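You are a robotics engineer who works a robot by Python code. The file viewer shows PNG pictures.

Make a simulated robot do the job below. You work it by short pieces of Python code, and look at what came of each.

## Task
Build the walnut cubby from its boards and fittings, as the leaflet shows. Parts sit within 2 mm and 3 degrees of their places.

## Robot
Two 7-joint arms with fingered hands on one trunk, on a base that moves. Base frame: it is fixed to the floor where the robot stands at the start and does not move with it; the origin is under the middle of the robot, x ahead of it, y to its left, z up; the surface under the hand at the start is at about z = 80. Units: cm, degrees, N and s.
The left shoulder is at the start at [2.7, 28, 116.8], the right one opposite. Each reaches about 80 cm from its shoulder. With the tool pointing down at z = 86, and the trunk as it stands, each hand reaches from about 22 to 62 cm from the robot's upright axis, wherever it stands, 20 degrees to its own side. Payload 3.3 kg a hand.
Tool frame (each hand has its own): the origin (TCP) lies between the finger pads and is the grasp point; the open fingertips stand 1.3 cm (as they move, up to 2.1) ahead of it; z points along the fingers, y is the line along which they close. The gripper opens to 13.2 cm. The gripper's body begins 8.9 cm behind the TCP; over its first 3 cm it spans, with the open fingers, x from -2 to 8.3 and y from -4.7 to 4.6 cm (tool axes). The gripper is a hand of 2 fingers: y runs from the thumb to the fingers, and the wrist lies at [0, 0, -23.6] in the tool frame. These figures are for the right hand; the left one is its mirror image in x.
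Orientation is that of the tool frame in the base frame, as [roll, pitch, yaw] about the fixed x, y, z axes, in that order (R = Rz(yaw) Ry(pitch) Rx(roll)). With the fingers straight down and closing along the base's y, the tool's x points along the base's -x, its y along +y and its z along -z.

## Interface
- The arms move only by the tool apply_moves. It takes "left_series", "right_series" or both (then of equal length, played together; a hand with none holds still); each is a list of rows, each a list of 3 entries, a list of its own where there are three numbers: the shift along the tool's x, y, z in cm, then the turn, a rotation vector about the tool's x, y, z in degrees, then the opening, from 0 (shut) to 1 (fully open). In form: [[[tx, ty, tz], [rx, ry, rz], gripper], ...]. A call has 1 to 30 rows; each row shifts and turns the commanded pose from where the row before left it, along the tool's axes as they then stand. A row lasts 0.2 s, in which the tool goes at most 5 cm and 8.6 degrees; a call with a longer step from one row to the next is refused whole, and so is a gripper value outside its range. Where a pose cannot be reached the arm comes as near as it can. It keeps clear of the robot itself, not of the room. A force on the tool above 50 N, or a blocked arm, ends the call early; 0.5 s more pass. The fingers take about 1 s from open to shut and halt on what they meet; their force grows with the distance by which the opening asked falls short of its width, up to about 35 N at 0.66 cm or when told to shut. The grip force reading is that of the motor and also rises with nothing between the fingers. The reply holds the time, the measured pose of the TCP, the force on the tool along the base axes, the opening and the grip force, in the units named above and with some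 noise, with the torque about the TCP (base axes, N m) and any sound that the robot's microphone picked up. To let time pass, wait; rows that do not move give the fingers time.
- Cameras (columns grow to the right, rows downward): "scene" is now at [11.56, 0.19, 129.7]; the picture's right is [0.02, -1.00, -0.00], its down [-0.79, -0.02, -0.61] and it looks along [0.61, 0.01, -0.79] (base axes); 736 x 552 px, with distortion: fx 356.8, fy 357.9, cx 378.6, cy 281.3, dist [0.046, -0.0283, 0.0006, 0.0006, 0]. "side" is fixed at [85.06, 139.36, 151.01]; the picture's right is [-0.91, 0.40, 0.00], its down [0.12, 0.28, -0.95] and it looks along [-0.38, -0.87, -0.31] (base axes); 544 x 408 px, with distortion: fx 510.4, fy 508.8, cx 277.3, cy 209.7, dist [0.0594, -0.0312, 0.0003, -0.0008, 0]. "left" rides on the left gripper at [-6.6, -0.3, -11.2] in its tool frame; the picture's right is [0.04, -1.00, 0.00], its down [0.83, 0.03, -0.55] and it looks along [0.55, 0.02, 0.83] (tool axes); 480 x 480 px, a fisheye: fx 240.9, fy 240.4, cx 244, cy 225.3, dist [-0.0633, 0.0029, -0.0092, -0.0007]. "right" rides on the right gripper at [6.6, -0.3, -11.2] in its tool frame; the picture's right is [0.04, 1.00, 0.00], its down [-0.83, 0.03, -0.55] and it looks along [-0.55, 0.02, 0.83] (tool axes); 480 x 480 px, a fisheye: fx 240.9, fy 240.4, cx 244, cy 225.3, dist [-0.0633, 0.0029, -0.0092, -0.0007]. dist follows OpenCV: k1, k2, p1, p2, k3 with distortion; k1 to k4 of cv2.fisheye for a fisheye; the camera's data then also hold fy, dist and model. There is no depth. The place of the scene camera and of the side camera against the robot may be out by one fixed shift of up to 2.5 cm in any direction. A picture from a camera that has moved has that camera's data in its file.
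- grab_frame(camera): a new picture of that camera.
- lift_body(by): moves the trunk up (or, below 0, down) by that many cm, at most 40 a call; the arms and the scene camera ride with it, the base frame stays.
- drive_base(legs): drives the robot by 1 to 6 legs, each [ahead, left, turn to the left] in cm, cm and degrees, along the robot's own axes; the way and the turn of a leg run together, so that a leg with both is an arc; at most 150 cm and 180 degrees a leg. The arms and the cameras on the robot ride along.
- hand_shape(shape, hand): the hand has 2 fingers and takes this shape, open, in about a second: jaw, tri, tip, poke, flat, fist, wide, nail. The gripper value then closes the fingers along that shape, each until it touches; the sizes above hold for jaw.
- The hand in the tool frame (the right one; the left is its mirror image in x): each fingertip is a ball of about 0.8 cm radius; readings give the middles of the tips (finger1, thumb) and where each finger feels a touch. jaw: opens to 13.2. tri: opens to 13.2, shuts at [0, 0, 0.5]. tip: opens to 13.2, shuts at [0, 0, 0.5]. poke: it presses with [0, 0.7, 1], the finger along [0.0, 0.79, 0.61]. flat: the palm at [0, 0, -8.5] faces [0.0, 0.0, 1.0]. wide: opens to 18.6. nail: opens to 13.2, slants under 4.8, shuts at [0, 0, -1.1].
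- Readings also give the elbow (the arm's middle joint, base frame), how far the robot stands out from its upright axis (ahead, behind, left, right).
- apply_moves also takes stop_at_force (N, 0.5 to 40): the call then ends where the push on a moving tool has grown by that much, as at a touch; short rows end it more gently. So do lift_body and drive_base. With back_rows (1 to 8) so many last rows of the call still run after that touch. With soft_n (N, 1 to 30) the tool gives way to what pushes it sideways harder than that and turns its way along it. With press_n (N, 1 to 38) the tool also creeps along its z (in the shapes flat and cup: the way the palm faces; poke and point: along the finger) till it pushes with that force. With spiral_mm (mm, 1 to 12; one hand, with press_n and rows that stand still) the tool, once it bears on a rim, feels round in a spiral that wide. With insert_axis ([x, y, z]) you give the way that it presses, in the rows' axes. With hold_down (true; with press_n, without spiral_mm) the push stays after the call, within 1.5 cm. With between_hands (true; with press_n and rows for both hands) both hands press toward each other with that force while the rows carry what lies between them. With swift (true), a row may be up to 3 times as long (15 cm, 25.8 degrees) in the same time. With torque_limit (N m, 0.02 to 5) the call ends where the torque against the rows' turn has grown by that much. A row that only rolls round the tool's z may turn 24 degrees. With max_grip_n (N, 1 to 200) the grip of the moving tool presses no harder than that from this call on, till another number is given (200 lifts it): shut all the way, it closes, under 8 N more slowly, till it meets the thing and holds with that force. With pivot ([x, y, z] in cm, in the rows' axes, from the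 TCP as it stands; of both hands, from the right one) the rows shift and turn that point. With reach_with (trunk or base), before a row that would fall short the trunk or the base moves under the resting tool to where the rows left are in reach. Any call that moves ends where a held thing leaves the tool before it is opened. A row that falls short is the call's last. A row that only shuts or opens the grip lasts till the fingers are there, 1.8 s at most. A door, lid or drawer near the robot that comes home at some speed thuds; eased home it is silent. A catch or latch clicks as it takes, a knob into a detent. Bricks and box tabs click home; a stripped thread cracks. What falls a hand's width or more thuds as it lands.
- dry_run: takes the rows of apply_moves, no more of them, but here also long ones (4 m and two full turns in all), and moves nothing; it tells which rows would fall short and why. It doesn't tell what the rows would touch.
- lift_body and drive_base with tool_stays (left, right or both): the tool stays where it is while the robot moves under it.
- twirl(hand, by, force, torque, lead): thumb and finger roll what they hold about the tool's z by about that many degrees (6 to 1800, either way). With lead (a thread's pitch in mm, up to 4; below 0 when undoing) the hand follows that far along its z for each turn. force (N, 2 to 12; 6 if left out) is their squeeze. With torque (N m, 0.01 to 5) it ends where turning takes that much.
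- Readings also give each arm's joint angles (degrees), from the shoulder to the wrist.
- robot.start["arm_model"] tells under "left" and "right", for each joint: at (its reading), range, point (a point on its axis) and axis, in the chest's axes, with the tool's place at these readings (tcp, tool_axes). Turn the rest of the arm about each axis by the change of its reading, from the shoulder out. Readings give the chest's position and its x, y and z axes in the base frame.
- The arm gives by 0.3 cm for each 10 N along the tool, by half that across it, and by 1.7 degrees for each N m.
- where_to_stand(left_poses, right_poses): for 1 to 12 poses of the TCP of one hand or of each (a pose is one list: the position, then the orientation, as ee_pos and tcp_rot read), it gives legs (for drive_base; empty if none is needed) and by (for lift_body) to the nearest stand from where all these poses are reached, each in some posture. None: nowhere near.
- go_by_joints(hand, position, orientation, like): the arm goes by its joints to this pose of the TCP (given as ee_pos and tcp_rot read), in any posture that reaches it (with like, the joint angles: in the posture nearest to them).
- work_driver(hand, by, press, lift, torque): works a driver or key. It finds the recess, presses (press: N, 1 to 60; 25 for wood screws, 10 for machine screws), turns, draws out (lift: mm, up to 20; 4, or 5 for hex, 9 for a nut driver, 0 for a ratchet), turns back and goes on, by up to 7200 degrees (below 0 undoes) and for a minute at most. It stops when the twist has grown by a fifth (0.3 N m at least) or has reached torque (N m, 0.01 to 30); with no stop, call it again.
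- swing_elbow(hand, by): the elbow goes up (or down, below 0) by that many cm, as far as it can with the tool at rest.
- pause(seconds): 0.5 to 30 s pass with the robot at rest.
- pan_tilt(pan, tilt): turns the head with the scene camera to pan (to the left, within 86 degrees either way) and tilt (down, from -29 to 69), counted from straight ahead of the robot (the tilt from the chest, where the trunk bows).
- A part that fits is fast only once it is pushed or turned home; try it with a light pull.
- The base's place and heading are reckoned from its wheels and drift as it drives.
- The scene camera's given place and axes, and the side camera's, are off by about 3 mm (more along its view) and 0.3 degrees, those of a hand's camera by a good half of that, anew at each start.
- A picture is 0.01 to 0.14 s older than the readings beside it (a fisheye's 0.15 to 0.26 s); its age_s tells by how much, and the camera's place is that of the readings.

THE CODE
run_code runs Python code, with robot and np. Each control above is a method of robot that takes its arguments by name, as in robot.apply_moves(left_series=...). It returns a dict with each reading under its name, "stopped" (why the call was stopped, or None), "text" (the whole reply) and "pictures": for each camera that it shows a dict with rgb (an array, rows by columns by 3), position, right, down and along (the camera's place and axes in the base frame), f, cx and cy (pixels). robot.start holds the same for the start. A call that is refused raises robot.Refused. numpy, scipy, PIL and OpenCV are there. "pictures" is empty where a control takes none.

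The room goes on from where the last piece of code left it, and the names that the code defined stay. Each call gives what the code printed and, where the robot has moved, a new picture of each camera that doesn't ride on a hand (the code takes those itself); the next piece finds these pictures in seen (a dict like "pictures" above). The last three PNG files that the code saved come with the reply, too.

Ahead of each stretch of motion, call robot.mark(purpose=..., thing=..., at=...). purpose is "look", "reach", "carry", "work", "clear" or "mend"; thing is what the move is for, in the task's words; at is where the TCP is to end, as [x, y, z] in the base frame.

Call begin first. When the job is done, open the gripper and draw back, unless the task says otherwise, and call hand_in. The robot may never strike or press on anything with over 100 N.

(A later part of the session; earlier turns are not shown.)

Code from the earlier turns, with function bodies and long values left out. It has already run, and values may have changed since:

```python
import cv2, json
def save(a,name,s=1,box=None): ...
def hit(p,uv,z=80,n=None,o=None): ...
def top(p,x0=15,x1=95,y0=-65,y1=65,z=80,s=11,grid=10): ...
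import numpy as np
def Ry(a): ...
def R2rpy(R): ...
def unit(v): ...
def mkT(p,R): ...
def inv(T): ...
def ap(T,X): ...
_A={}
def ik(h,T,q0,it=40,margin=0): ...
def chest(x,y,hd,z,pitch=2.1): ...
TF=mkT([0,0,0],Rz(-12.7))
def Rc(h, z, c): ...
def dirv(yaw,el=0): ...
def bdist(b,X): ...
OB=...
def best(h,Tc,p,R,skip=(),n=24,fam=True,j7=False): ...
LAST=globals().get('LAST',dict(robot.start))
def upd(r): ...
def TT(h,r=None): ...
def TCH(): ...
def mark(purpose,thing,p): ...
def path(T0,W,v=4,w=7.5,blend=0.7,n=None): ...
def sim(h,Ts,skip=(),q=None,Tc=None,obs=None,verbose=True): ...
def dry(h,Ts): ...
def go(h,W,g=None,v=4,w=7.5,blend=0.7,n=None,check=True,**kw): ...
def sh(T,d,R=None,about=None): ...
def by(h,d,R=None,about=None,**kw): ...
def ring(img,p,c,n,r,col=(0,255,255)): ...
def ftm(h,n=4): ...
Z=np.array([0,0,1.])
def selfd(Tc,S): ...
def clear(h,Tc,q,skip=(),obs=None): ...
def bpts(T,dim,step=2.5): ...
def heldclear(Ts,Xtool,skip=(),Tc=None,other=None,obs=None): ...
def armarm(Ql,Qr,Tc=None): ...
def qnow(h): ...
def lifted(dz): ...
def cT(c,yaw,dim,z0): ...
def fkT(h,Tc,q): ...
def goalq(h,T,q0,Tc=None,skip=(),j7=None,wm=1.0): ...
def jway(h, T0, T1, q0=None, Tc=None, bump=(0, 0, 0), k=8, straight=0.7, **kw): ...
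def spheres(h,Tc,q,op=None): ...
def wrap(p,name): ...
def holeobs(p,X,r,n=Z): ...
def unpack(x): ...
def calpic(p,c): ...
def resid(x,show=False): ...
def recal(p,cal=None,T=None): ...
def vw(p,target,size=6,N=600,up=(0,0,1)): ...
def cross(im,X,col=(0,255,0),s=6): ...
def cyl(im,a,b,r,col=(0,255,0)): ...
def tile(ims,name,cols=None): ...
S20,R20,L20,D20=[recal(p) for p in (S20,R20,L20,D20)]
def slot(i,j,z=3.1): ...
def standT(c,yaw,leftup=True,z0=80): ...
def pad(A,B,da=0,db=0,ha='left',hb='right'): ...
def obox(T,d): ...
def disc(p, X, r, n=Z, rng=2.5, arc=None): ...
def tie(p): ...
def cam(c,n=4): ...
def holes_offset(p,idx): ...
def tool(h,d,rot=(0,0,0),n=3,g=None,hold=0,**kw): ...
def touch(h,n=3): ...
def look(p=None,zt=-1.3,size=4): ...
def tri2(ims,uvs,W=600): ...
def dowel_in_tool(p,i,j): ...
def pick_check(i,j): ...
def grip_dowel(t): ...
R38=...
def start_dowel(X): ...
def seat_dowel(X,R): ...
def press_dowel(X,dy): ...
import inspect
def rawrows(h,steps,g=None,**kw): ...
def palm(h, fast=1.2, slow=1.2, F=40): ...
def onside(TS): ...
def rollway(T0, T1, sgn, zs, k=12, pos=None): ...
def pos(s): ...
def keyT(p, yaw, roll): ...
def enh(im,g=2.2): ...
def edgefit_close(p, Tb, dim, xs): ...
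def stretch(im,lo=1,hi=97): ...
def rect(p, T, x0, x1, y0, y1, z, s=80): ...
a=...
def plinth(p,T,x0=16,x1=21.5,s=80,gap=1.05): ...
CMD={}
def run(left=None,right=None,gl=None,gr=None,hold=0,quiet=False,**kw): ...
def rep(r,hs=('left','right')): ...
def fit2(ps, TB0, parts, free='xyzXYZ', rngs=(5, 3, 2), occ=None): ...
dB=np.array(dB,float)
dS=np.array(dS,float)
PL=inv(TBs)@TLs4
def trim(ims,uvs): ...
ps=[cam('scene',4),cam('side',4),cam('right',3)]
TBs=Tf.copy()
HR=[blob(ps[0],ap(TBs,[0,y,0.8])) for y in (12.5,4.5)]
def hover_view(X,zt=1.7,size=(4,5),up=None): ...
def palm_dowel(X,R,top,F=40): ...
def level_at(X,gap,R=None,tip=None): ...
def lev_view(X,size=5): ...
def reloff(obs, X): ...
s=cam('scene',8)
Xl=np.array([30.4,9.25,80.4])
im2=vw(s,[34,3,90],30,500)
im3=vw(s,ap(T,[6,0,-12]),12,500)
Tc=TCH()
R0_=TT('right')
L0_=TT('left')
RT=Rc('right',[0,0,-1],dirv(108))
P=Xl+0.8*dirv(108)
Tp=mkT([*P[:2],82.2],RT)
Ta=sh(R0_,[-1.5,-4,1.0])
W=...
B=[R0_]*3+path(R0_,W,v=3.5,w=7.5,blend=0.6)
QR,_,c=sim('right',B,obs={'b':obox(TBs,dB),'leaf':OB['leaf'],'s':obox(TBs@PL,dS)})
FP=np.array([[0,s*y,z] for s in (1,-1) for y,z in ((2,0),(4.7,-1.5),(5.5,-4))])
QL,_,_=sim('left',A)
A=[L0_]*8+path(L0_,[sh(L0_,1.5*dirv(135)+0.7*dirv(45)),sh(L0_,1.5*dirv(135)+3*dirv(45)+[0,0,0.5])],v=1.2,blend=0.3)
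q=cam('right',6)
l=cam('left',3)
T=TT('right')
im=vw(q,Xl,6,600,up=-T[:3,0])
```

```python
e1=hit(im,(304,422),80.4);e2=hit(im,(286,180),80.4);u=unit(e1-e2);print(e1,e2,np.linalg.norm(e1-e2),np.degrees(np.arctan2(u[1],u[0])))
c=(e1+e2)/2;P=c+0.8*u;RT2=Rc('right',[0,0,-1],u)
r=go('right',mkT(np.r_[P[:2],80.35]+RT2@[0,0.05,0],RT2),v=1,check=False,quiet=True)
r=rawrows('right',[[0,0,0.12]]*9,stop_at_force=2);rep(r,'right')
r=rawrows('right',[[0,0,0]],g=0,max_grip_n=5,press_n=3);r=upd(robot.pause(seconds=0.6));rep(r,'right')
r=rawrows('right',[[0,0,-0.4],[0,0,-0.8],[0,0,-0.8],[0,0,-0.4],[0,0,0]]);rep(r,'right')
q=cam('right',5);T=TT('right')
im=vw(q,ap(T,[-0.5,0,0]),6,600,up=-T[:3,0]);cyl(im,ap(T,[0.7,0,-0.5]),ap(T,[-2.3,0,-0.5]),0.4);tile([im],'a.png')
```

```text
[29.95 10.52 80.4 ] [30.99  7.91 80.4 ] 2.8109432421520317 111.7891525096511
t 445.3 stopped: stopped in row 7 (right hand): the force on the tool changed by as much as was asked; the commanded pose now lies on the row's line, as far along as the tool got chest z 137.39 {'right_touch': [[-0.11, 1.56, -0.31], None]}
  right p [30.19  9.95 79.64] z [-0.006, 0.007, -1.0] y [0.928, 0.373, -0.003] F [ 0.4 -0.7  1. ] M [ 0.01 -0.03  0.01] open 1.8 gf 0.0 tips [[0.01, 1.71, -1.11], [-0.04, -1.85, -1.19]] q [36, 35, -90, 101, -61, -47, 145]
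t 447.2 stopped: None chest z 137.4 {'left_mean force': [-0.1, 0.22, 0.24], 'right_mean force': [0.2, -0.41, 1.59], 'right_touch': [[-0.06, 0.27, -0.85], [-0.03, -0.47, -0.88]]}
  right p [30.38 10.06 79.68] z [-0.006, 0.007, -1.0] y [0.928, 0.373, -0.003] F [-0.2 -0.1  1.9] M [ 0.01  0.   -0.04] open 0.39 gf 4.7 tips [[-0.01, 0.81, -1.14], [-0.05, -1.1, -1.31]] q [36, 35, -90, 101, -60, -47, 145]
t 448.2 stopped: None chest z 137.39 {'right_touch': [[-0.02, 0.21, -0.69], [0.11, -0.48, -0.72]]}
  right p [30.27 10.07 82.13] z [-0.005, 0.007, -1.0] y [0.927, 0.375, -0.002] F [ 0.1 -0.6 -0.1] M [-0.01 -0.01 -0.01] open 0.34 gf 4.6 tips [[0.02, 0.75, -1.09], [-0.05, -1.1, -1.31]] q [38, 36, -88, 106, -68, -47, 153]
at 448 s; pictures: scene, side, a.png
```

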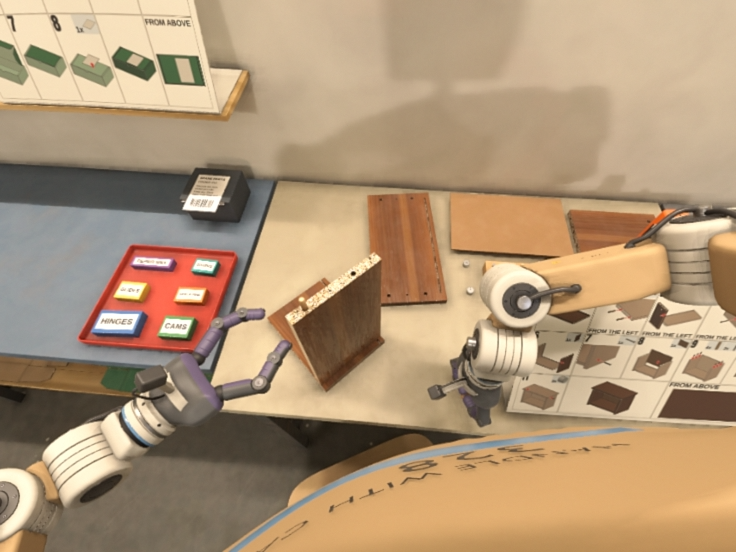

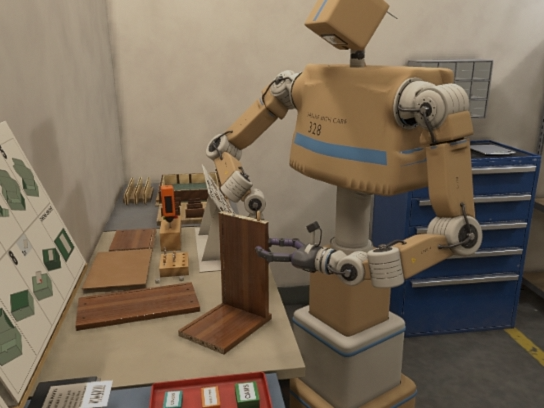

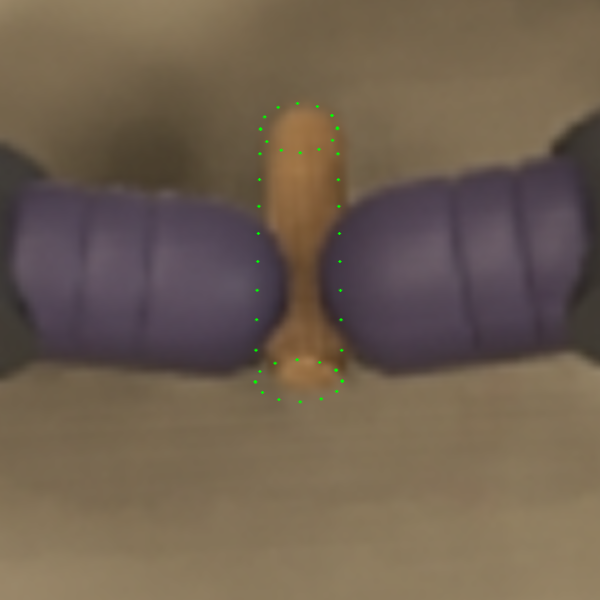

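```python
R0_=TT('right');Xh_=np.array([38.8,29.55,108.3]);RLV=Rc('right',dirv(122),Z);DLT=np.array([-2.35,-0.08,-0.55])
Tg=level_at(Xh_,1.3,RLV)
W=[sh(R0_,[0,1,3]),mkT([30,17,94],Rc('right',dirv(112,-65),dirv(112))),mkT([33,22,108],Rc('right',dirv(116,-25),Z)),sh(Tg,[-1.5,-2.5,3]),sh(Tg,[0,0,1.2]),Tg]
B=path(R0_,W,v=3.2,w=7,blend=0.6)
QR,_,c=sim('right',B,obs={'b':obox(TBs,dB),'leaf':OB['leaf']});print(c.round(1))
heldclear(B,np.r_[FP,[DLT]],obs={'b':obox(TBs,dB)});print(np.array([bdist(obox(TBs,dB),ap(T,np.r_[FP,[DLT]])).min() for T in B]).round(1));print(dry('right',B).split('\n')[0])
```

```text
sim right n 17 err 0.0@15 clear 2.9 self@1 margin 8 j5@1 qend [ 44.  42. -64.  84. -37.  52. 124.]
[3.2 2.9 3.7 4.6 5.6 6.4 6.6 7.2 6.4 5.5 4.6 3.7 3.6 4.5 4.9 4.2 3.8]
held {'b': (1.3, 16)}
[14.6 13.7 12.6 11.5 10.4  9.5  8.6  7.6  6.7  5.7  4.6  3.5  3.7  4.6  3.8  2.2  1.3]
every row is in reach
at 448 s; pictures: scene, side
```

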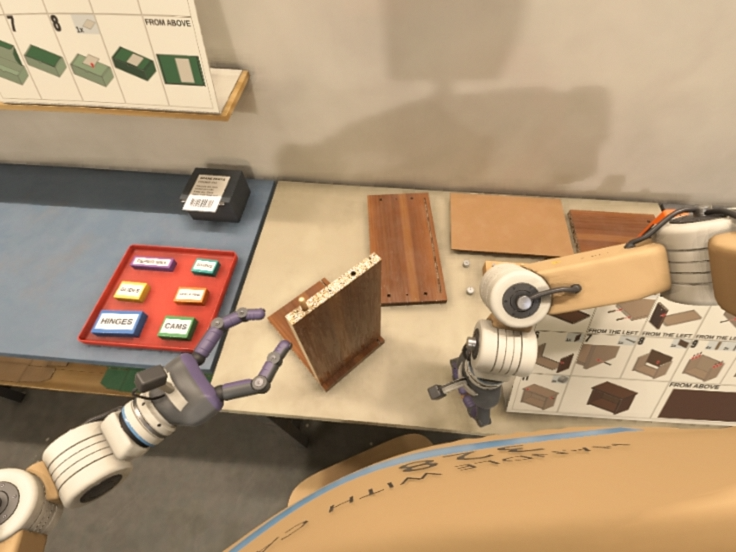

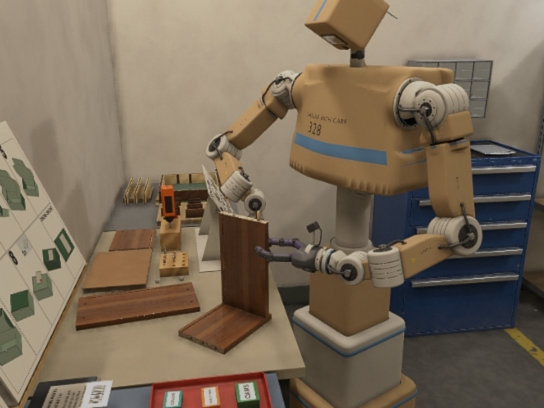

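```python
mark("carry","dowel",Tg[:3,3])
r=run(right=B,hold=3)
ims=lev_view(Xh_,5);tile(ims,'a.png')
```

```text
t 452.3 stopped: None chest z 137.31 {'left_mean force': [0.21, -0.13, -0.33], 'right_mean force': [-0.13, -0.05, -0.13], 'right_touch': [[-0.06, 0.21, -0.55], [-0.02, -0.49, -0.57]]}
  right p [ 38.57  29.96 111.75] z [-0.527, 0.85, -0.004] y [0.85, 0.527, -0.003] F [1.1 1.1 0.8] M [-0.01 -0.02  0.  ] open 0.21 gf 4.6 tips [[0.05, 0.73, -1.16], [0.0, -0.98, -1.2]] q [44, 43, -64, 86, -36, 50, 125]
at 452 s; pictures: scene, side, a.png
```

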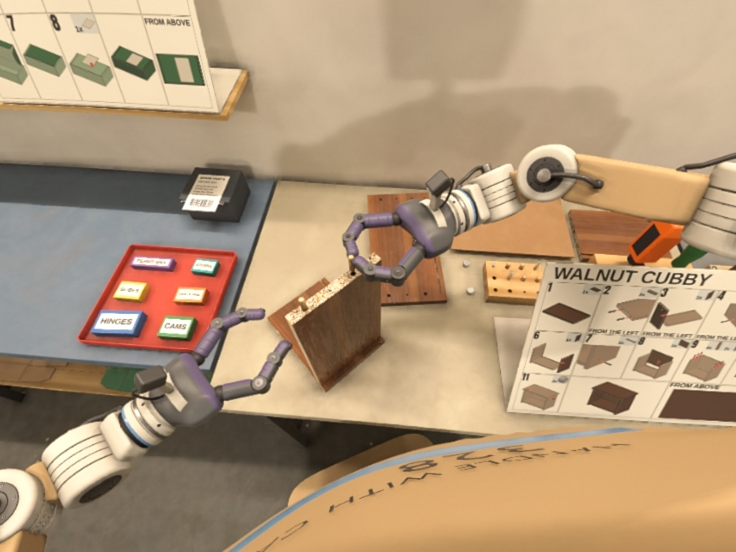

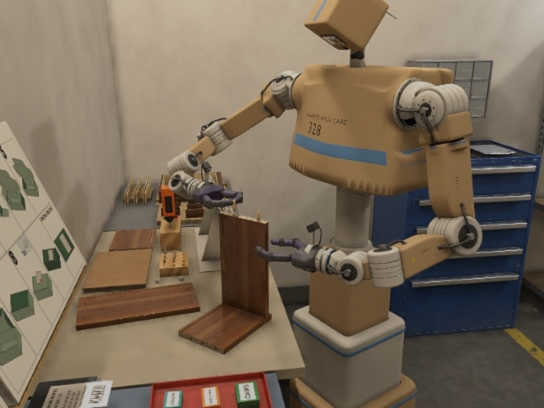

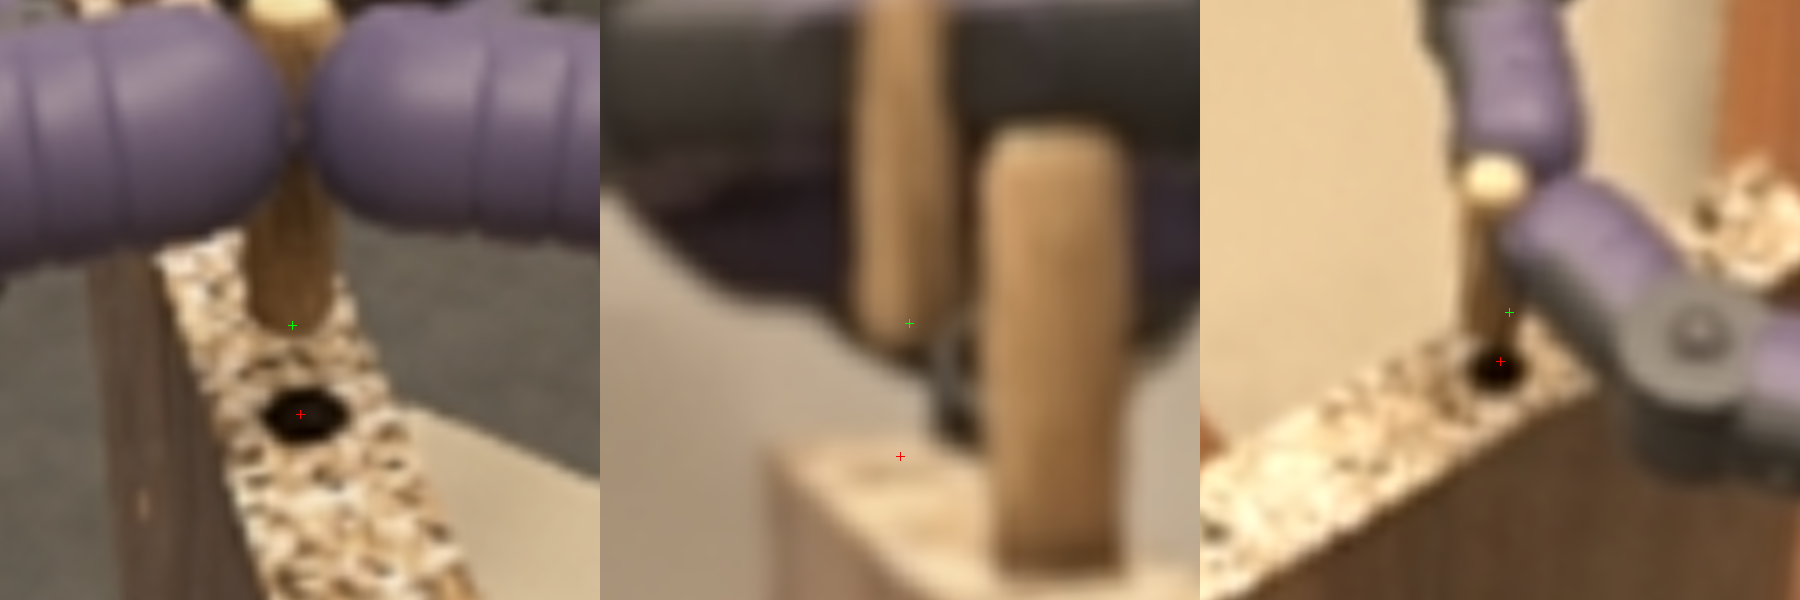

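```python
d=reloff([(ims[0],(290,314),(305,415)),(ims[1],(305,352),(288,472)),(ims[2],(290,None),(296,None))],Xh_+0.6*Z)
r=by('right',d+[0,0,0.25],n=2,hold=3,check=False,quiet=True)
ims=lev_view(Xh_-0.8*Z,4);tile(ims,'a.png');print(LAST['right_opening'],LAST.get('right_touch'))
```

```text
offset [ 0.2  -0.04 -1.02] res [ 0.02 -0.02  0.02  0.01  0.01]
0.21 [[-0.13, 0.23, -0.43], [0.02, -0.46, -0.6]]
at 453 s; pictures: scene, side, a.png
```

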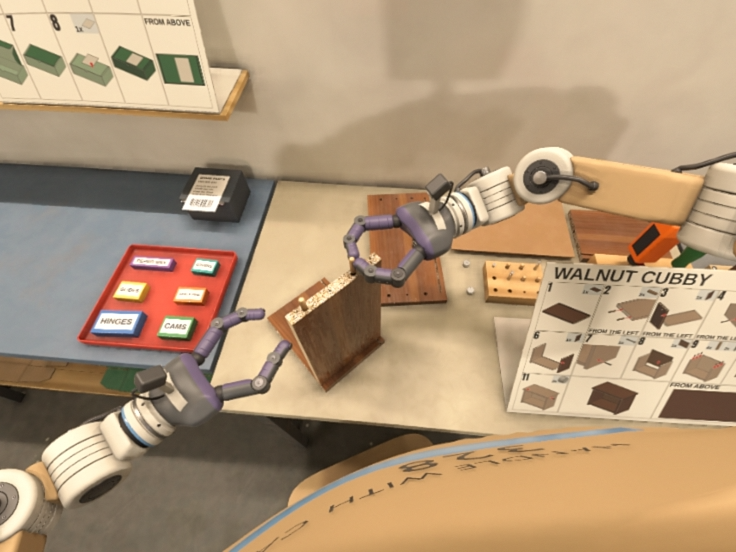

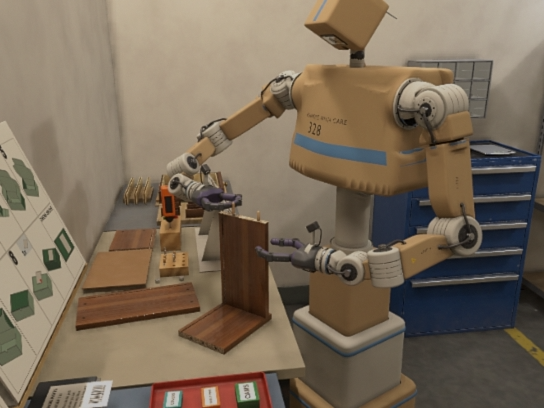

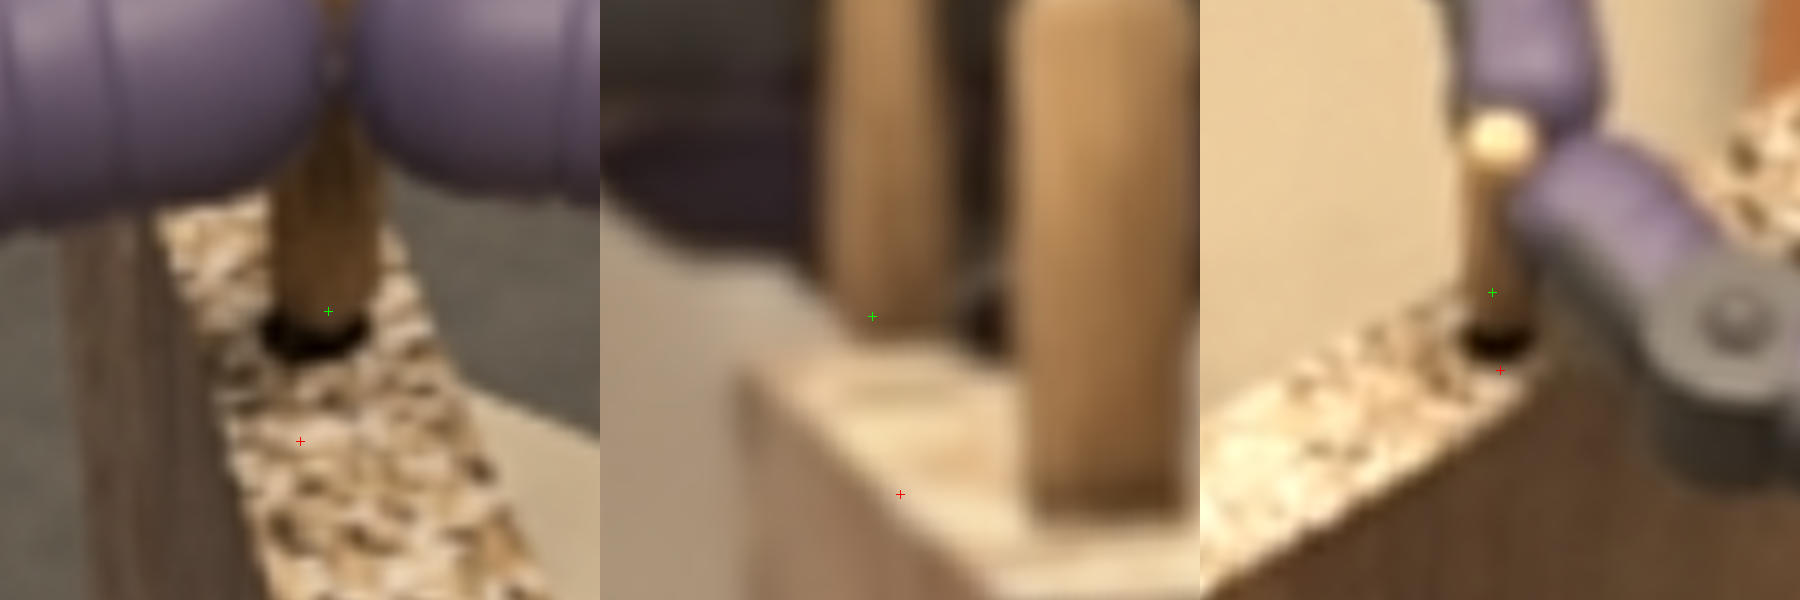

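```python
mark("work","dowel",TT('right')[:3,3]-[0,0,1.0])
r=by('right',-0.04*dirv(32)+[0,0,-0.62],n=3,check=False,stop_at_force=6,quiet=True)
r=by('right',[0,0,-0.6],n=4,hold=1,max_grip_n=10,stop_at_force=10,check=False)
ims=lev_view(Xh_-0.1*Z,5);tile(ims,'a.png')
```

```text
t 455.7 stopped: stopped in row 5 (right hand): the held thing left the tool; the commanded pose is now the measured one chest z 137.31 {'heard': 'thud'}
  right p [ 38.71  30.12 109.99] z [-0.525, 0.851, -0.005] y [0.851, 0.525, -0.002] F [-0.7 -0.1 -0.2] M [-0.05 -0.02  0.02] open 0.02 gf 10.1 tips [[-0.03, 0.41, -1.33], [0.03, -0.76, -1.21]] q [44, 41, -67, 82, -36, 52, 122]
at 457 s; pictures: scene, side, a.png
```

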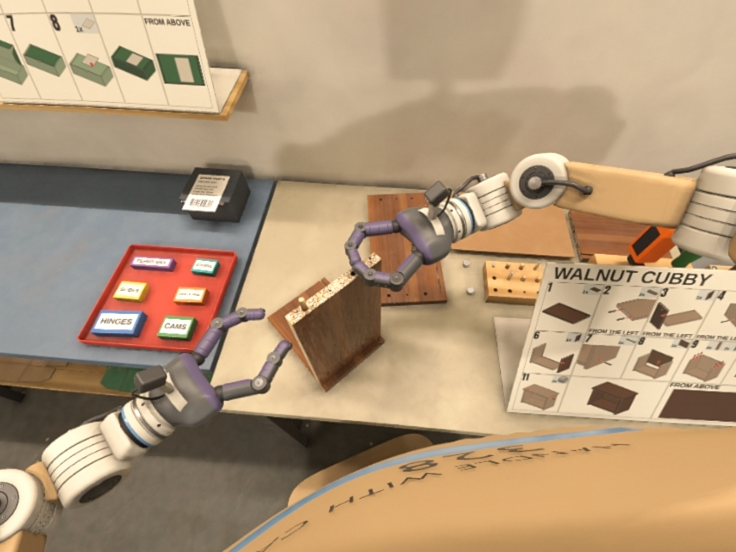

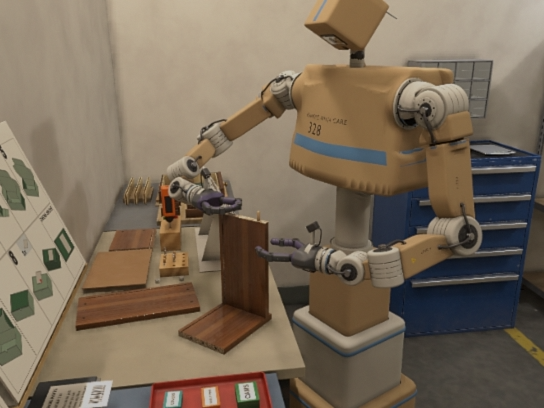

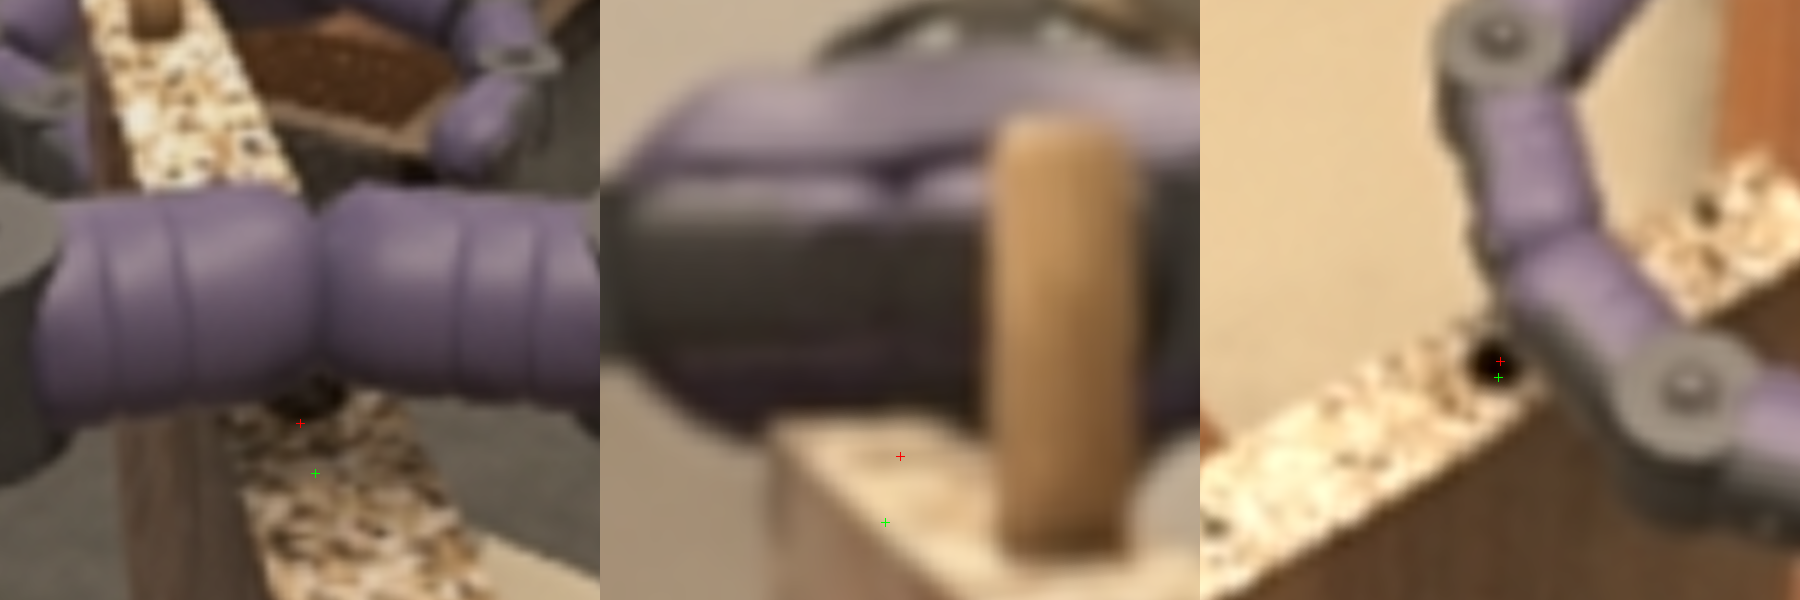

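```python
s=cam('scene',8);d_=cam('side',8);l=cam('left',5);q=cam('right',5)
up2=lambda p,f:cv2.resize(p['rgb'],None,fx=f,fy=f,interpolation=cv2.INTER_CUBIC)
save(up2(s,2),'a.png');save(up2(d_,2.5),'b.png');save(np.hstack([up2(l,1.7),up2(q,1.7)]),'c.png')
```

```text
at 457 s; pictures: a.png, b.png, c.png
```

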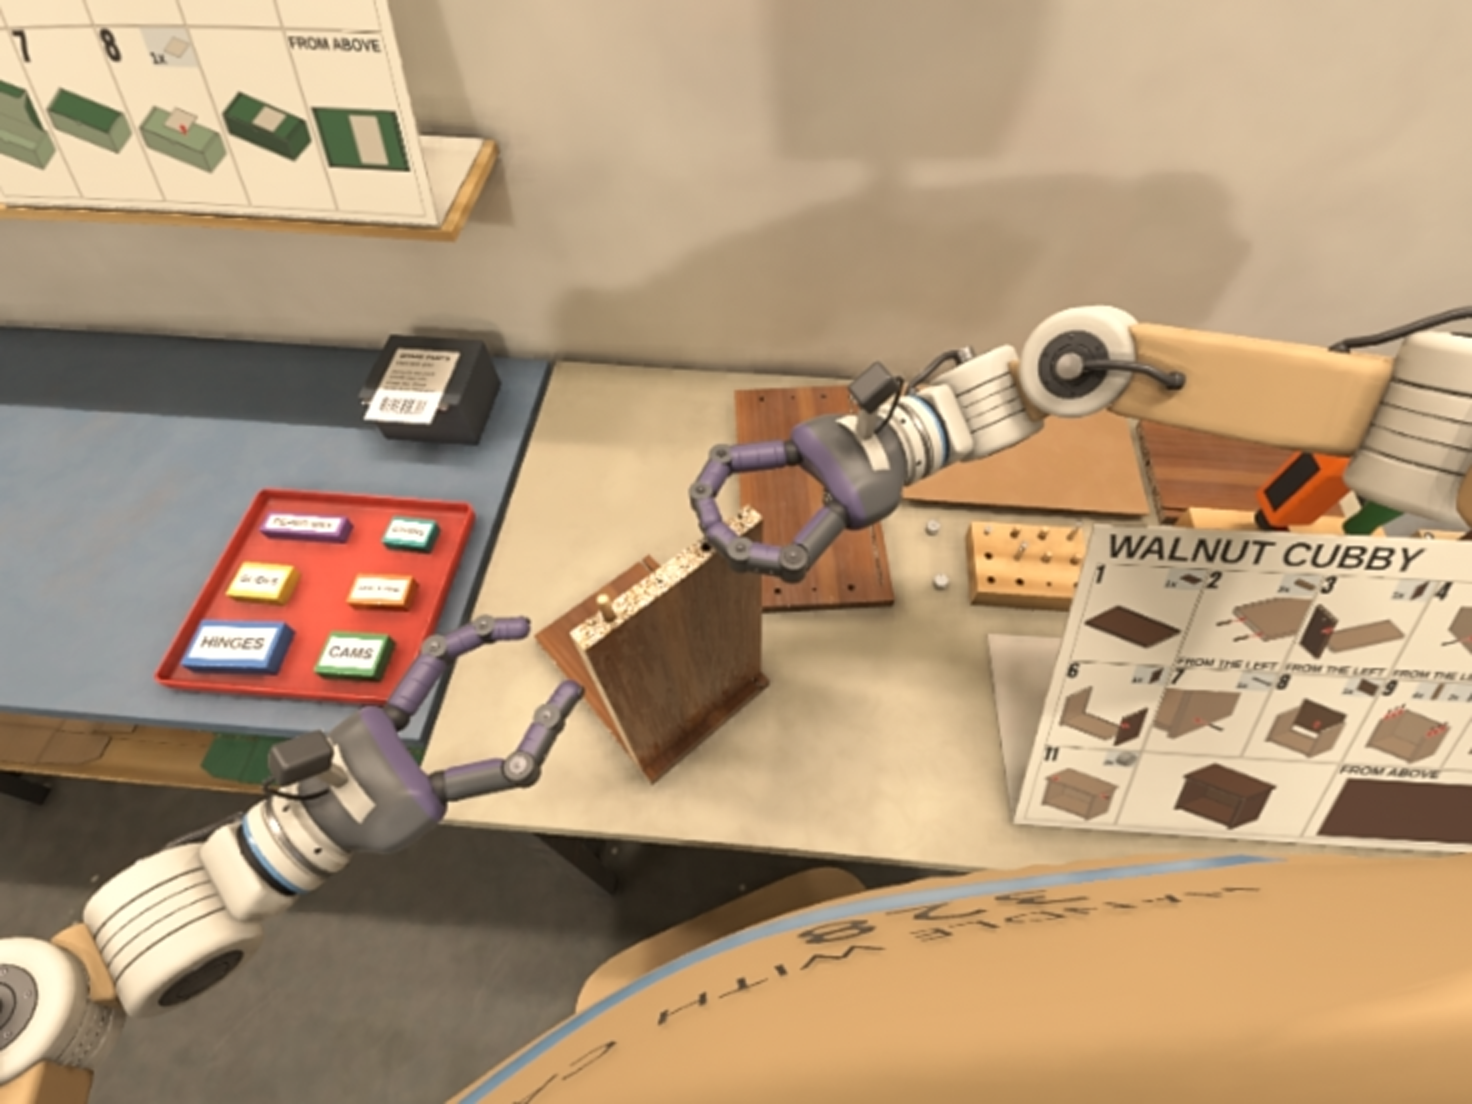

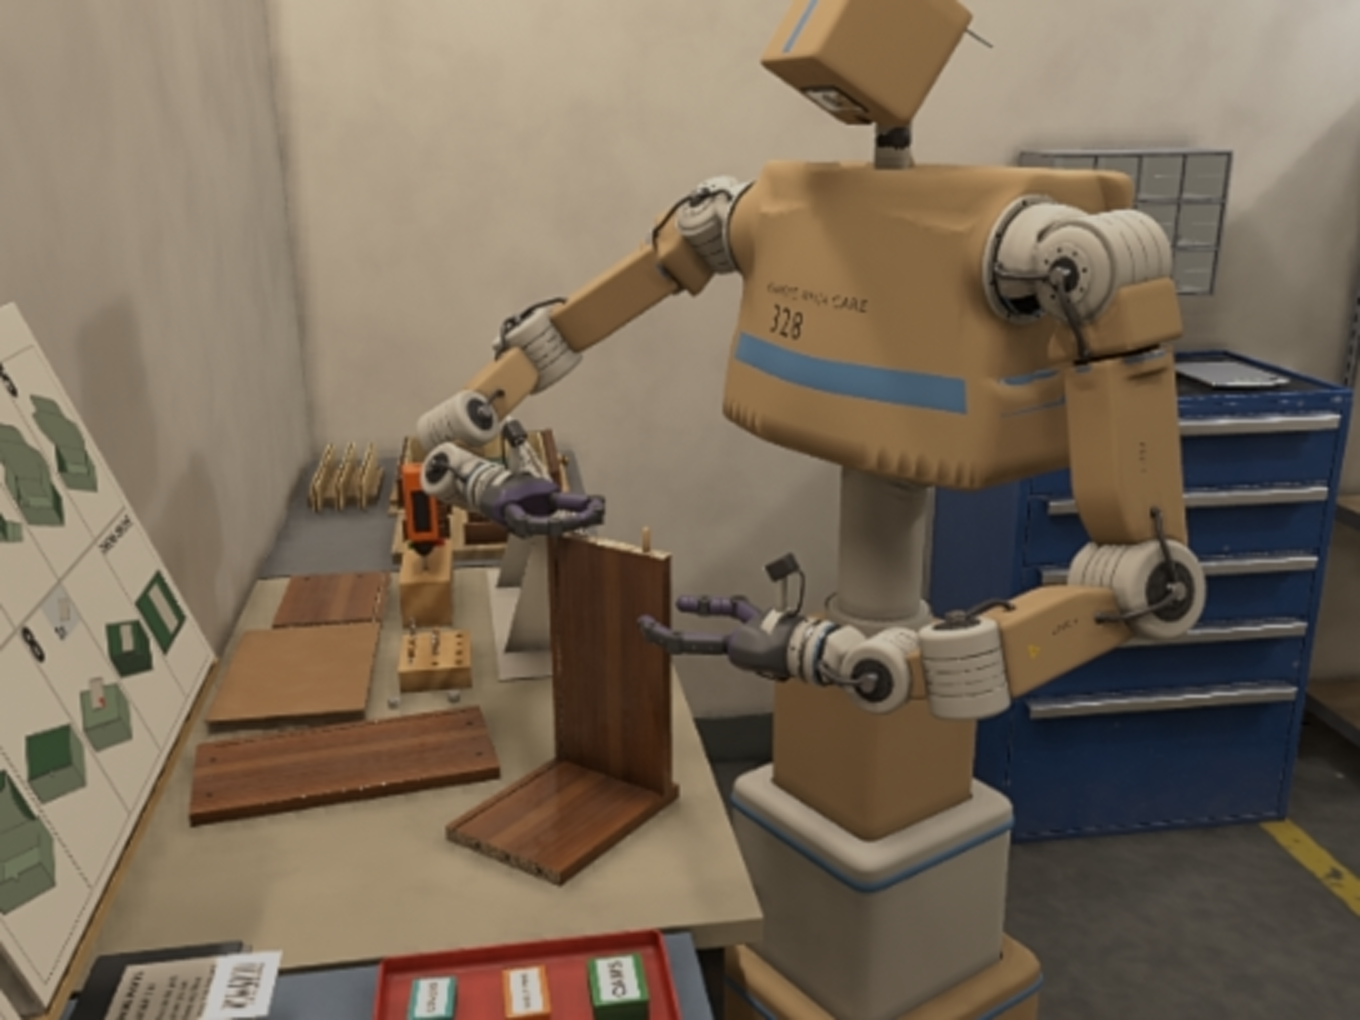

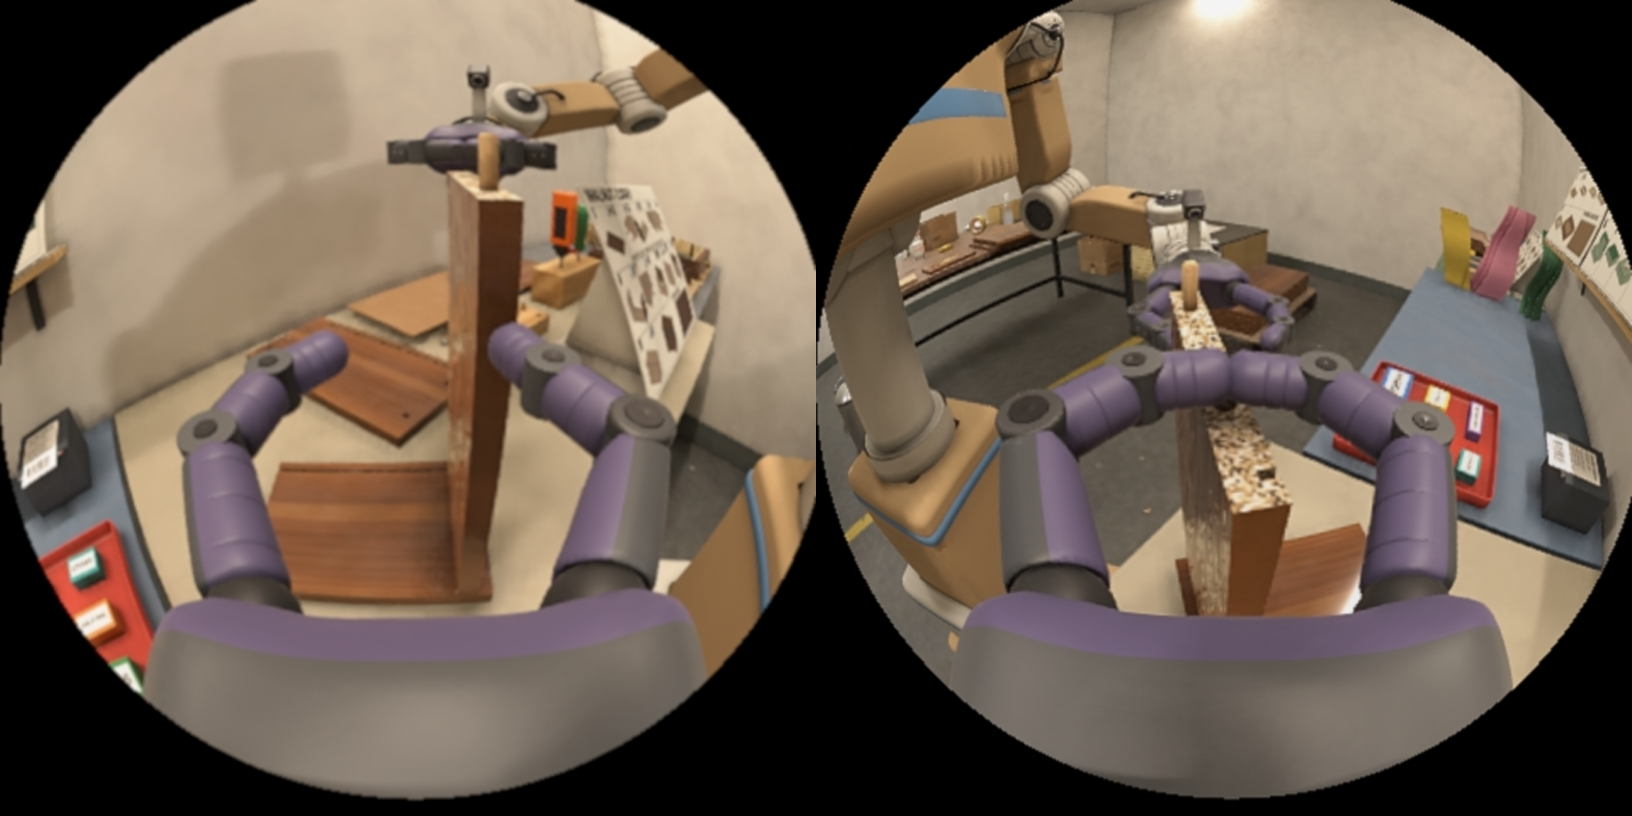

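```python
q=cam('right',12)
Xf=hit(q,(331/1.7,510/1.7),0.4);print(Xf)
ims=[vw(q,Xf,40,600),vw(s,Xf,40,600)]
for im in ims: cross(im,Xf+[3,0,0],s=3)
tile(ims,'a.png');print(LAST['stands out'],LAST['trunk travel left (down, up)'],LAST['robot x, y, heading'])
print(robot.start['text'][:3000])
```

```text
[-23.03  82.1    0.4 ]
[43.7, 28.6, 42.1, 52.6] [-65.4, 10.7] [7.77, 20.72, 12.3]
clock: 0.0
left_ee_pos: [40.03, 19.37, 110.65]
left_tcp_rot: [180.0, 0.0, 179.9]
left_wrist_force: [-0.1, 1.2, 0.0]
left_ft_torque: [-0.02, 0.02, -0.02]
left_opening: 13.16
left_grip_force: 0.1
left_shape: jaw
left_fingertips: [[0.04, 7.4, 0.48], [-0.03, -7.47, 0.47]]
left_joint angles: [142.3, 13.0, -118.5, 83.7, -83.7, 49.6, -119.3]
left_elbow: [22.13, 32.22, 138.52]
right_ee_pos: [36.75, -18.1, 113.14]
right_tcp_rot: [180.0, 0.0, 180.0]
right_wrist_force: [0.5, 0.4, 0.5]
right_ft_torque: [0.02, -0.01, -0.02]
right_opening: 13.17
right_grip_force: 0.1
right_shape: jaw
right_fingertips: [[-0.01, 7.39, 0.53], [-0.06, -7.46, 0.47]]
right_joint angles: [148.1, 13.4, -116.2, 89.4, -83.7, 53.8, 65.8]
right_elbow: [19.81, -32.36, 140.5]
trunk travel left (down, up): [-45.0, 31.1]
robot x, y, heading: [-0.03, -0.11, -0.1]
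stands out: [49.2, 28.0, 39.3, 39.2]
chest position: [1.11, 0.1, 116.8]
chest axes: [[0.9993, 0.0, -0.0369], [0.0, 1.0, 0.0], [0.0369, 0.0, 0.9993]]
head pan, tilt: [1.2, 52.1]
at 457 s; pictures: a.png
```

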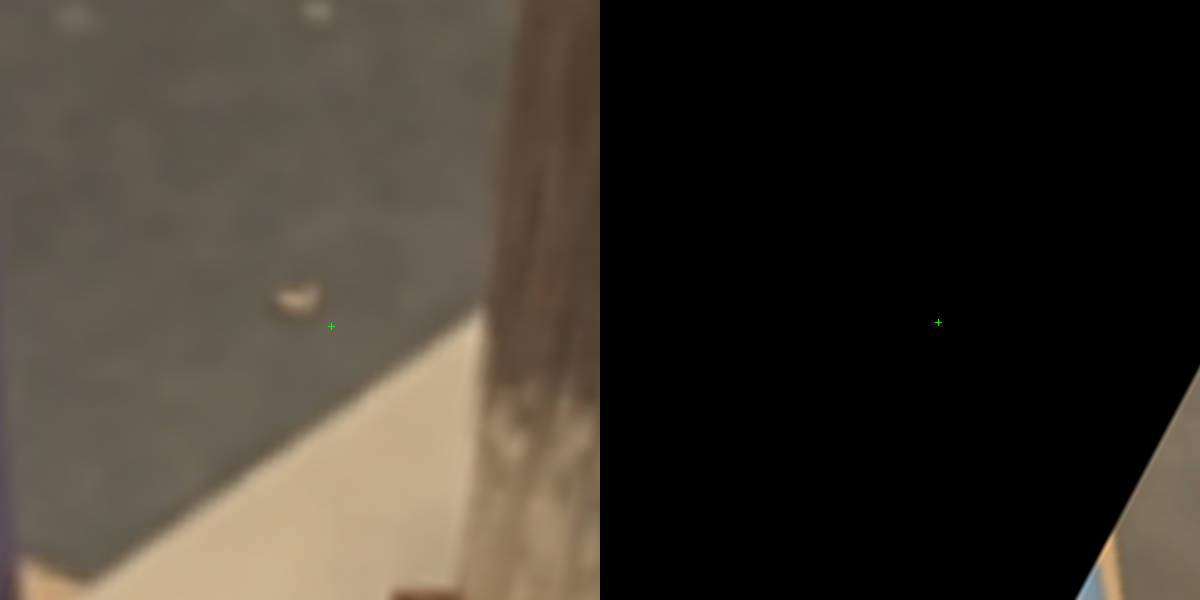

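```python
def pose6(T): B_=TF@T;return [*B_[:3,3].round(2).tolist(),*R2rpy(B_[:3,:3]).round(2).tolist()]
for h in ('right','left'):
  for yaw in (45,-135):
    Tp=mkT([Xf[0],Xf[1],-0.3],Rc(h,[0,0,-1],dirv(yaw)))
    try:
        r=robot.where_to_stand(**{h+'_poses':[pose6(Tp),pose6(sh(Tp,[0,0,8]))]});print(h,yaw,r['text'][:400])
    except Exception as e: print(h,yaw,e)
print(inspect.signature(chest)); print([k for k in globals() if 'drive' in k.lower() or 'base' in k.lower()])
print(_A['right']['lo'],_A['right']['hi'],_A['left']['lo'],_A['left']['hi'])
```

```text
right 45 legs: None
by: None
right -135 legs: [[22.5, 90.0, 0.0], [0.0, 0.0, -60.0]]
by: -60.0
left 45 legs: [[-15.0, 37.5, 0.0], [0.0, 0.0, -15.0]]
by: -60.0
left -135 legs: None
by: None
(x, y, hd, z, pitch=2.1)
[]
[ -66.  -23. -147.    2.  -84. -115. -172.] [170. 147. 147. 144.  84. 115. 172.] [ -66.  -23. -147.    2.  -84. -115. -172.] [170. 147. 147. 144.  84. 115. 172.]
at 457 s; pictures: scene, side
```

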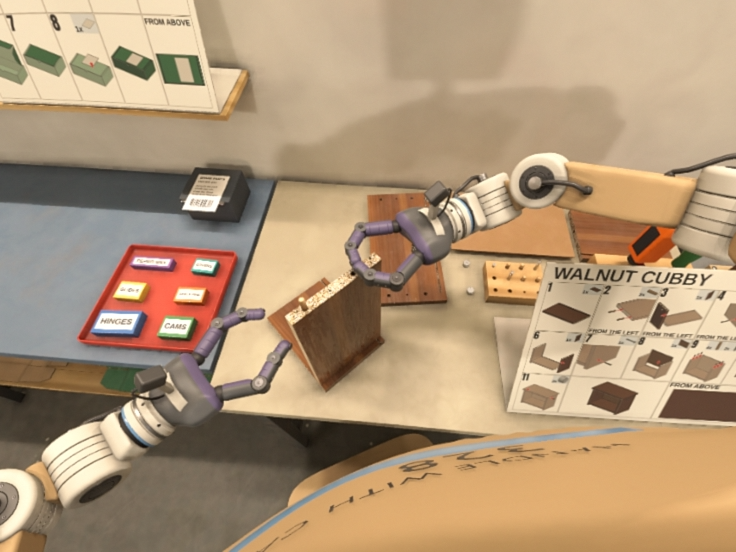

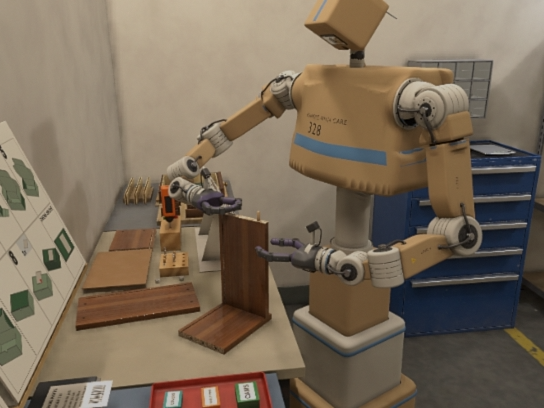

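```python
Tc=chest(0,0,0,73)
A_=_A['right'];rs=np.random.RandomState(1);q0=rs.uniform([-40,-10,-145,10,-80,-80,-170],[120,90,140,110,80,80,170],(60,7))
for x in (0,10,20,28,34):
    row=[]
    for y in (-20,-30,-38,-45,-52):
        o=[]
        for yaw in (0,90,180,-90):
            q,e,P=ik('right',inv(Tc)@mkT([x,y,-0.3],Rc('right',[0,0,-1],dirv(yaw))),q0,30);ok=e<0.1
            o.append(int(np.minimum(q[ok]-A_['lo'],A_['hi']-q[ok]).min(1).max()) if ok.any() else -1)
        row.append(o)
    print(x,row)
im=vw(cam('right',10),Xf,14,500);tile([stretch(im)],'a.png')
save(up2(L20,1.6),'b.png')
```

```text
0 [[36, 44, 44, 44], [38, 57, 57, 56], [36, 60, 60, 58], [40, 51, 51, 51], [30, 30, 30, 30]]
10 [[35, 43, 43, 43], [41, 56, 56, 55], [46, 57, 57, 57], [44, 48, 48, 47], [25, 25, 25, 25]]
20 [[31, 36, 36, 36], [38, 48, 48, 48], [41, 42, 43, 42], [30, 30, 30, 30], [-1, -1, -1, -1]]
28 [[9, 9, 9, 9], [24, 24, 24, 19], [-1, -1, -1, -1], [-1, -1, -1, -1], [-1, -1, -1, -1]]
34 [[-1, -1, -1, -1], [-1, -1, -1, -1], [-1, -1, -1, -1], [-1, -1, -1, -1], [-1, -1, -1, -1]]
at 457 s; pictures: a.png, b.png
```

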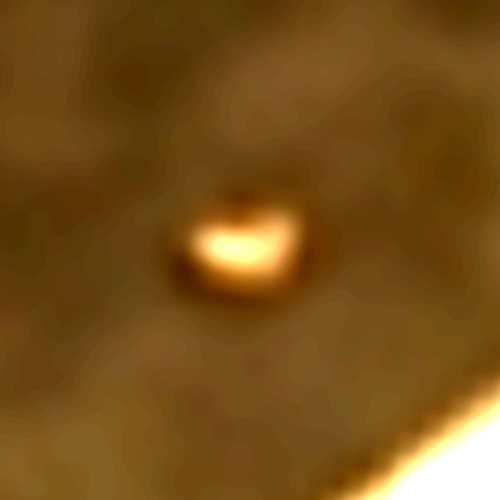

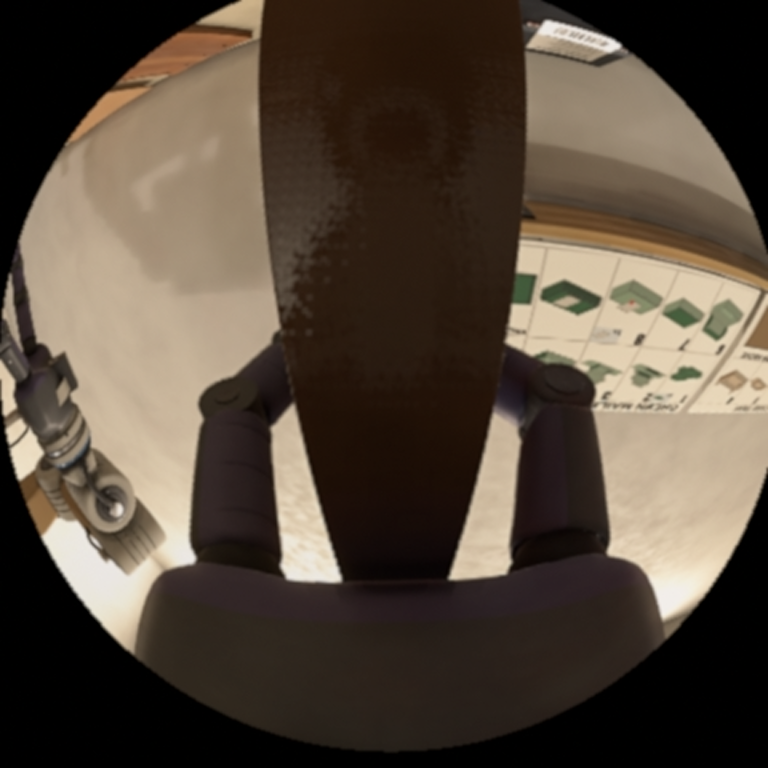

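```python
print('cabinet',hit(d_,(512,327),0),hit(d_,(410,336),0))
for uv in ((345,355),(345,334),(345,415),(350,250)):
    P0=d_['position'];X=hit(d_,uv,0);f=np.linspace(0,1,400)[:,None];Ls=P0+(X-P0)*f
    print(uv,[(y,round(Ls[np.argmin(abs(Ls[:,1]-y)),2])) for y in (50,42,36,30)])
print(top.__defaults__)
a=top(q,-120,40,-10,150,0,5,20);save(a if isinstance(a,np.ndarray) else a['rgb'],'a.png')
save(up2(ps[2],1.7) if False else up2(R38,1.7),'b.png')
```

```text
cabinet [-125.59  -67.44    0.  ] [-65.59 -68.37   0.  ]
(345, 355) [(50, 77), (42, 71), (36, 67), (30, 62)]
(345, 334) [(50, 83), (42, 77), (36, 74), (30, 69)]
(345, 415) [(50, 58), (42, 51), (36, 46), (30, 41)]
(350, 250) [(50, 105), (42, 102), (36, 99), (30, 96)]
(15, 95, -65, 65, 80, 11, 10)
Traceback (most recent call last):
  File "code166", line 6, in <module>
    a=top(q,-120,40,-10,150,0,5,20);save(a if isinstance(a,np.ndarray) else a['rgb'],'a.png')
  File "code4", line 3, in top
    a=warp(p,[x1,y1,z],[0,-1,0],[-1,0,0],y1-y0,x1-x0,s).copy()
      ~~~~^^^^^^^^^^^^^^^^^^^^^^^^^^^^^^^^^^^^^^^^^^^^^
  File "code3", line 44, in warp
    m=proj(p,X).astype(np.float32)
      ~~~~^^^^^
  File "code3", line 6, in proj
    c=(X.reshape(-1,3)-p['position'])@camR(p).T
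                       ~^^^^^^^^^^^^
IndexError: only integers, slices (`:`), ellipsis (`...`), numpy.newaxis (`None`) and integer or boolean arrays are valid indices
at 457 s; pictures: none, as the robot has not moved
```

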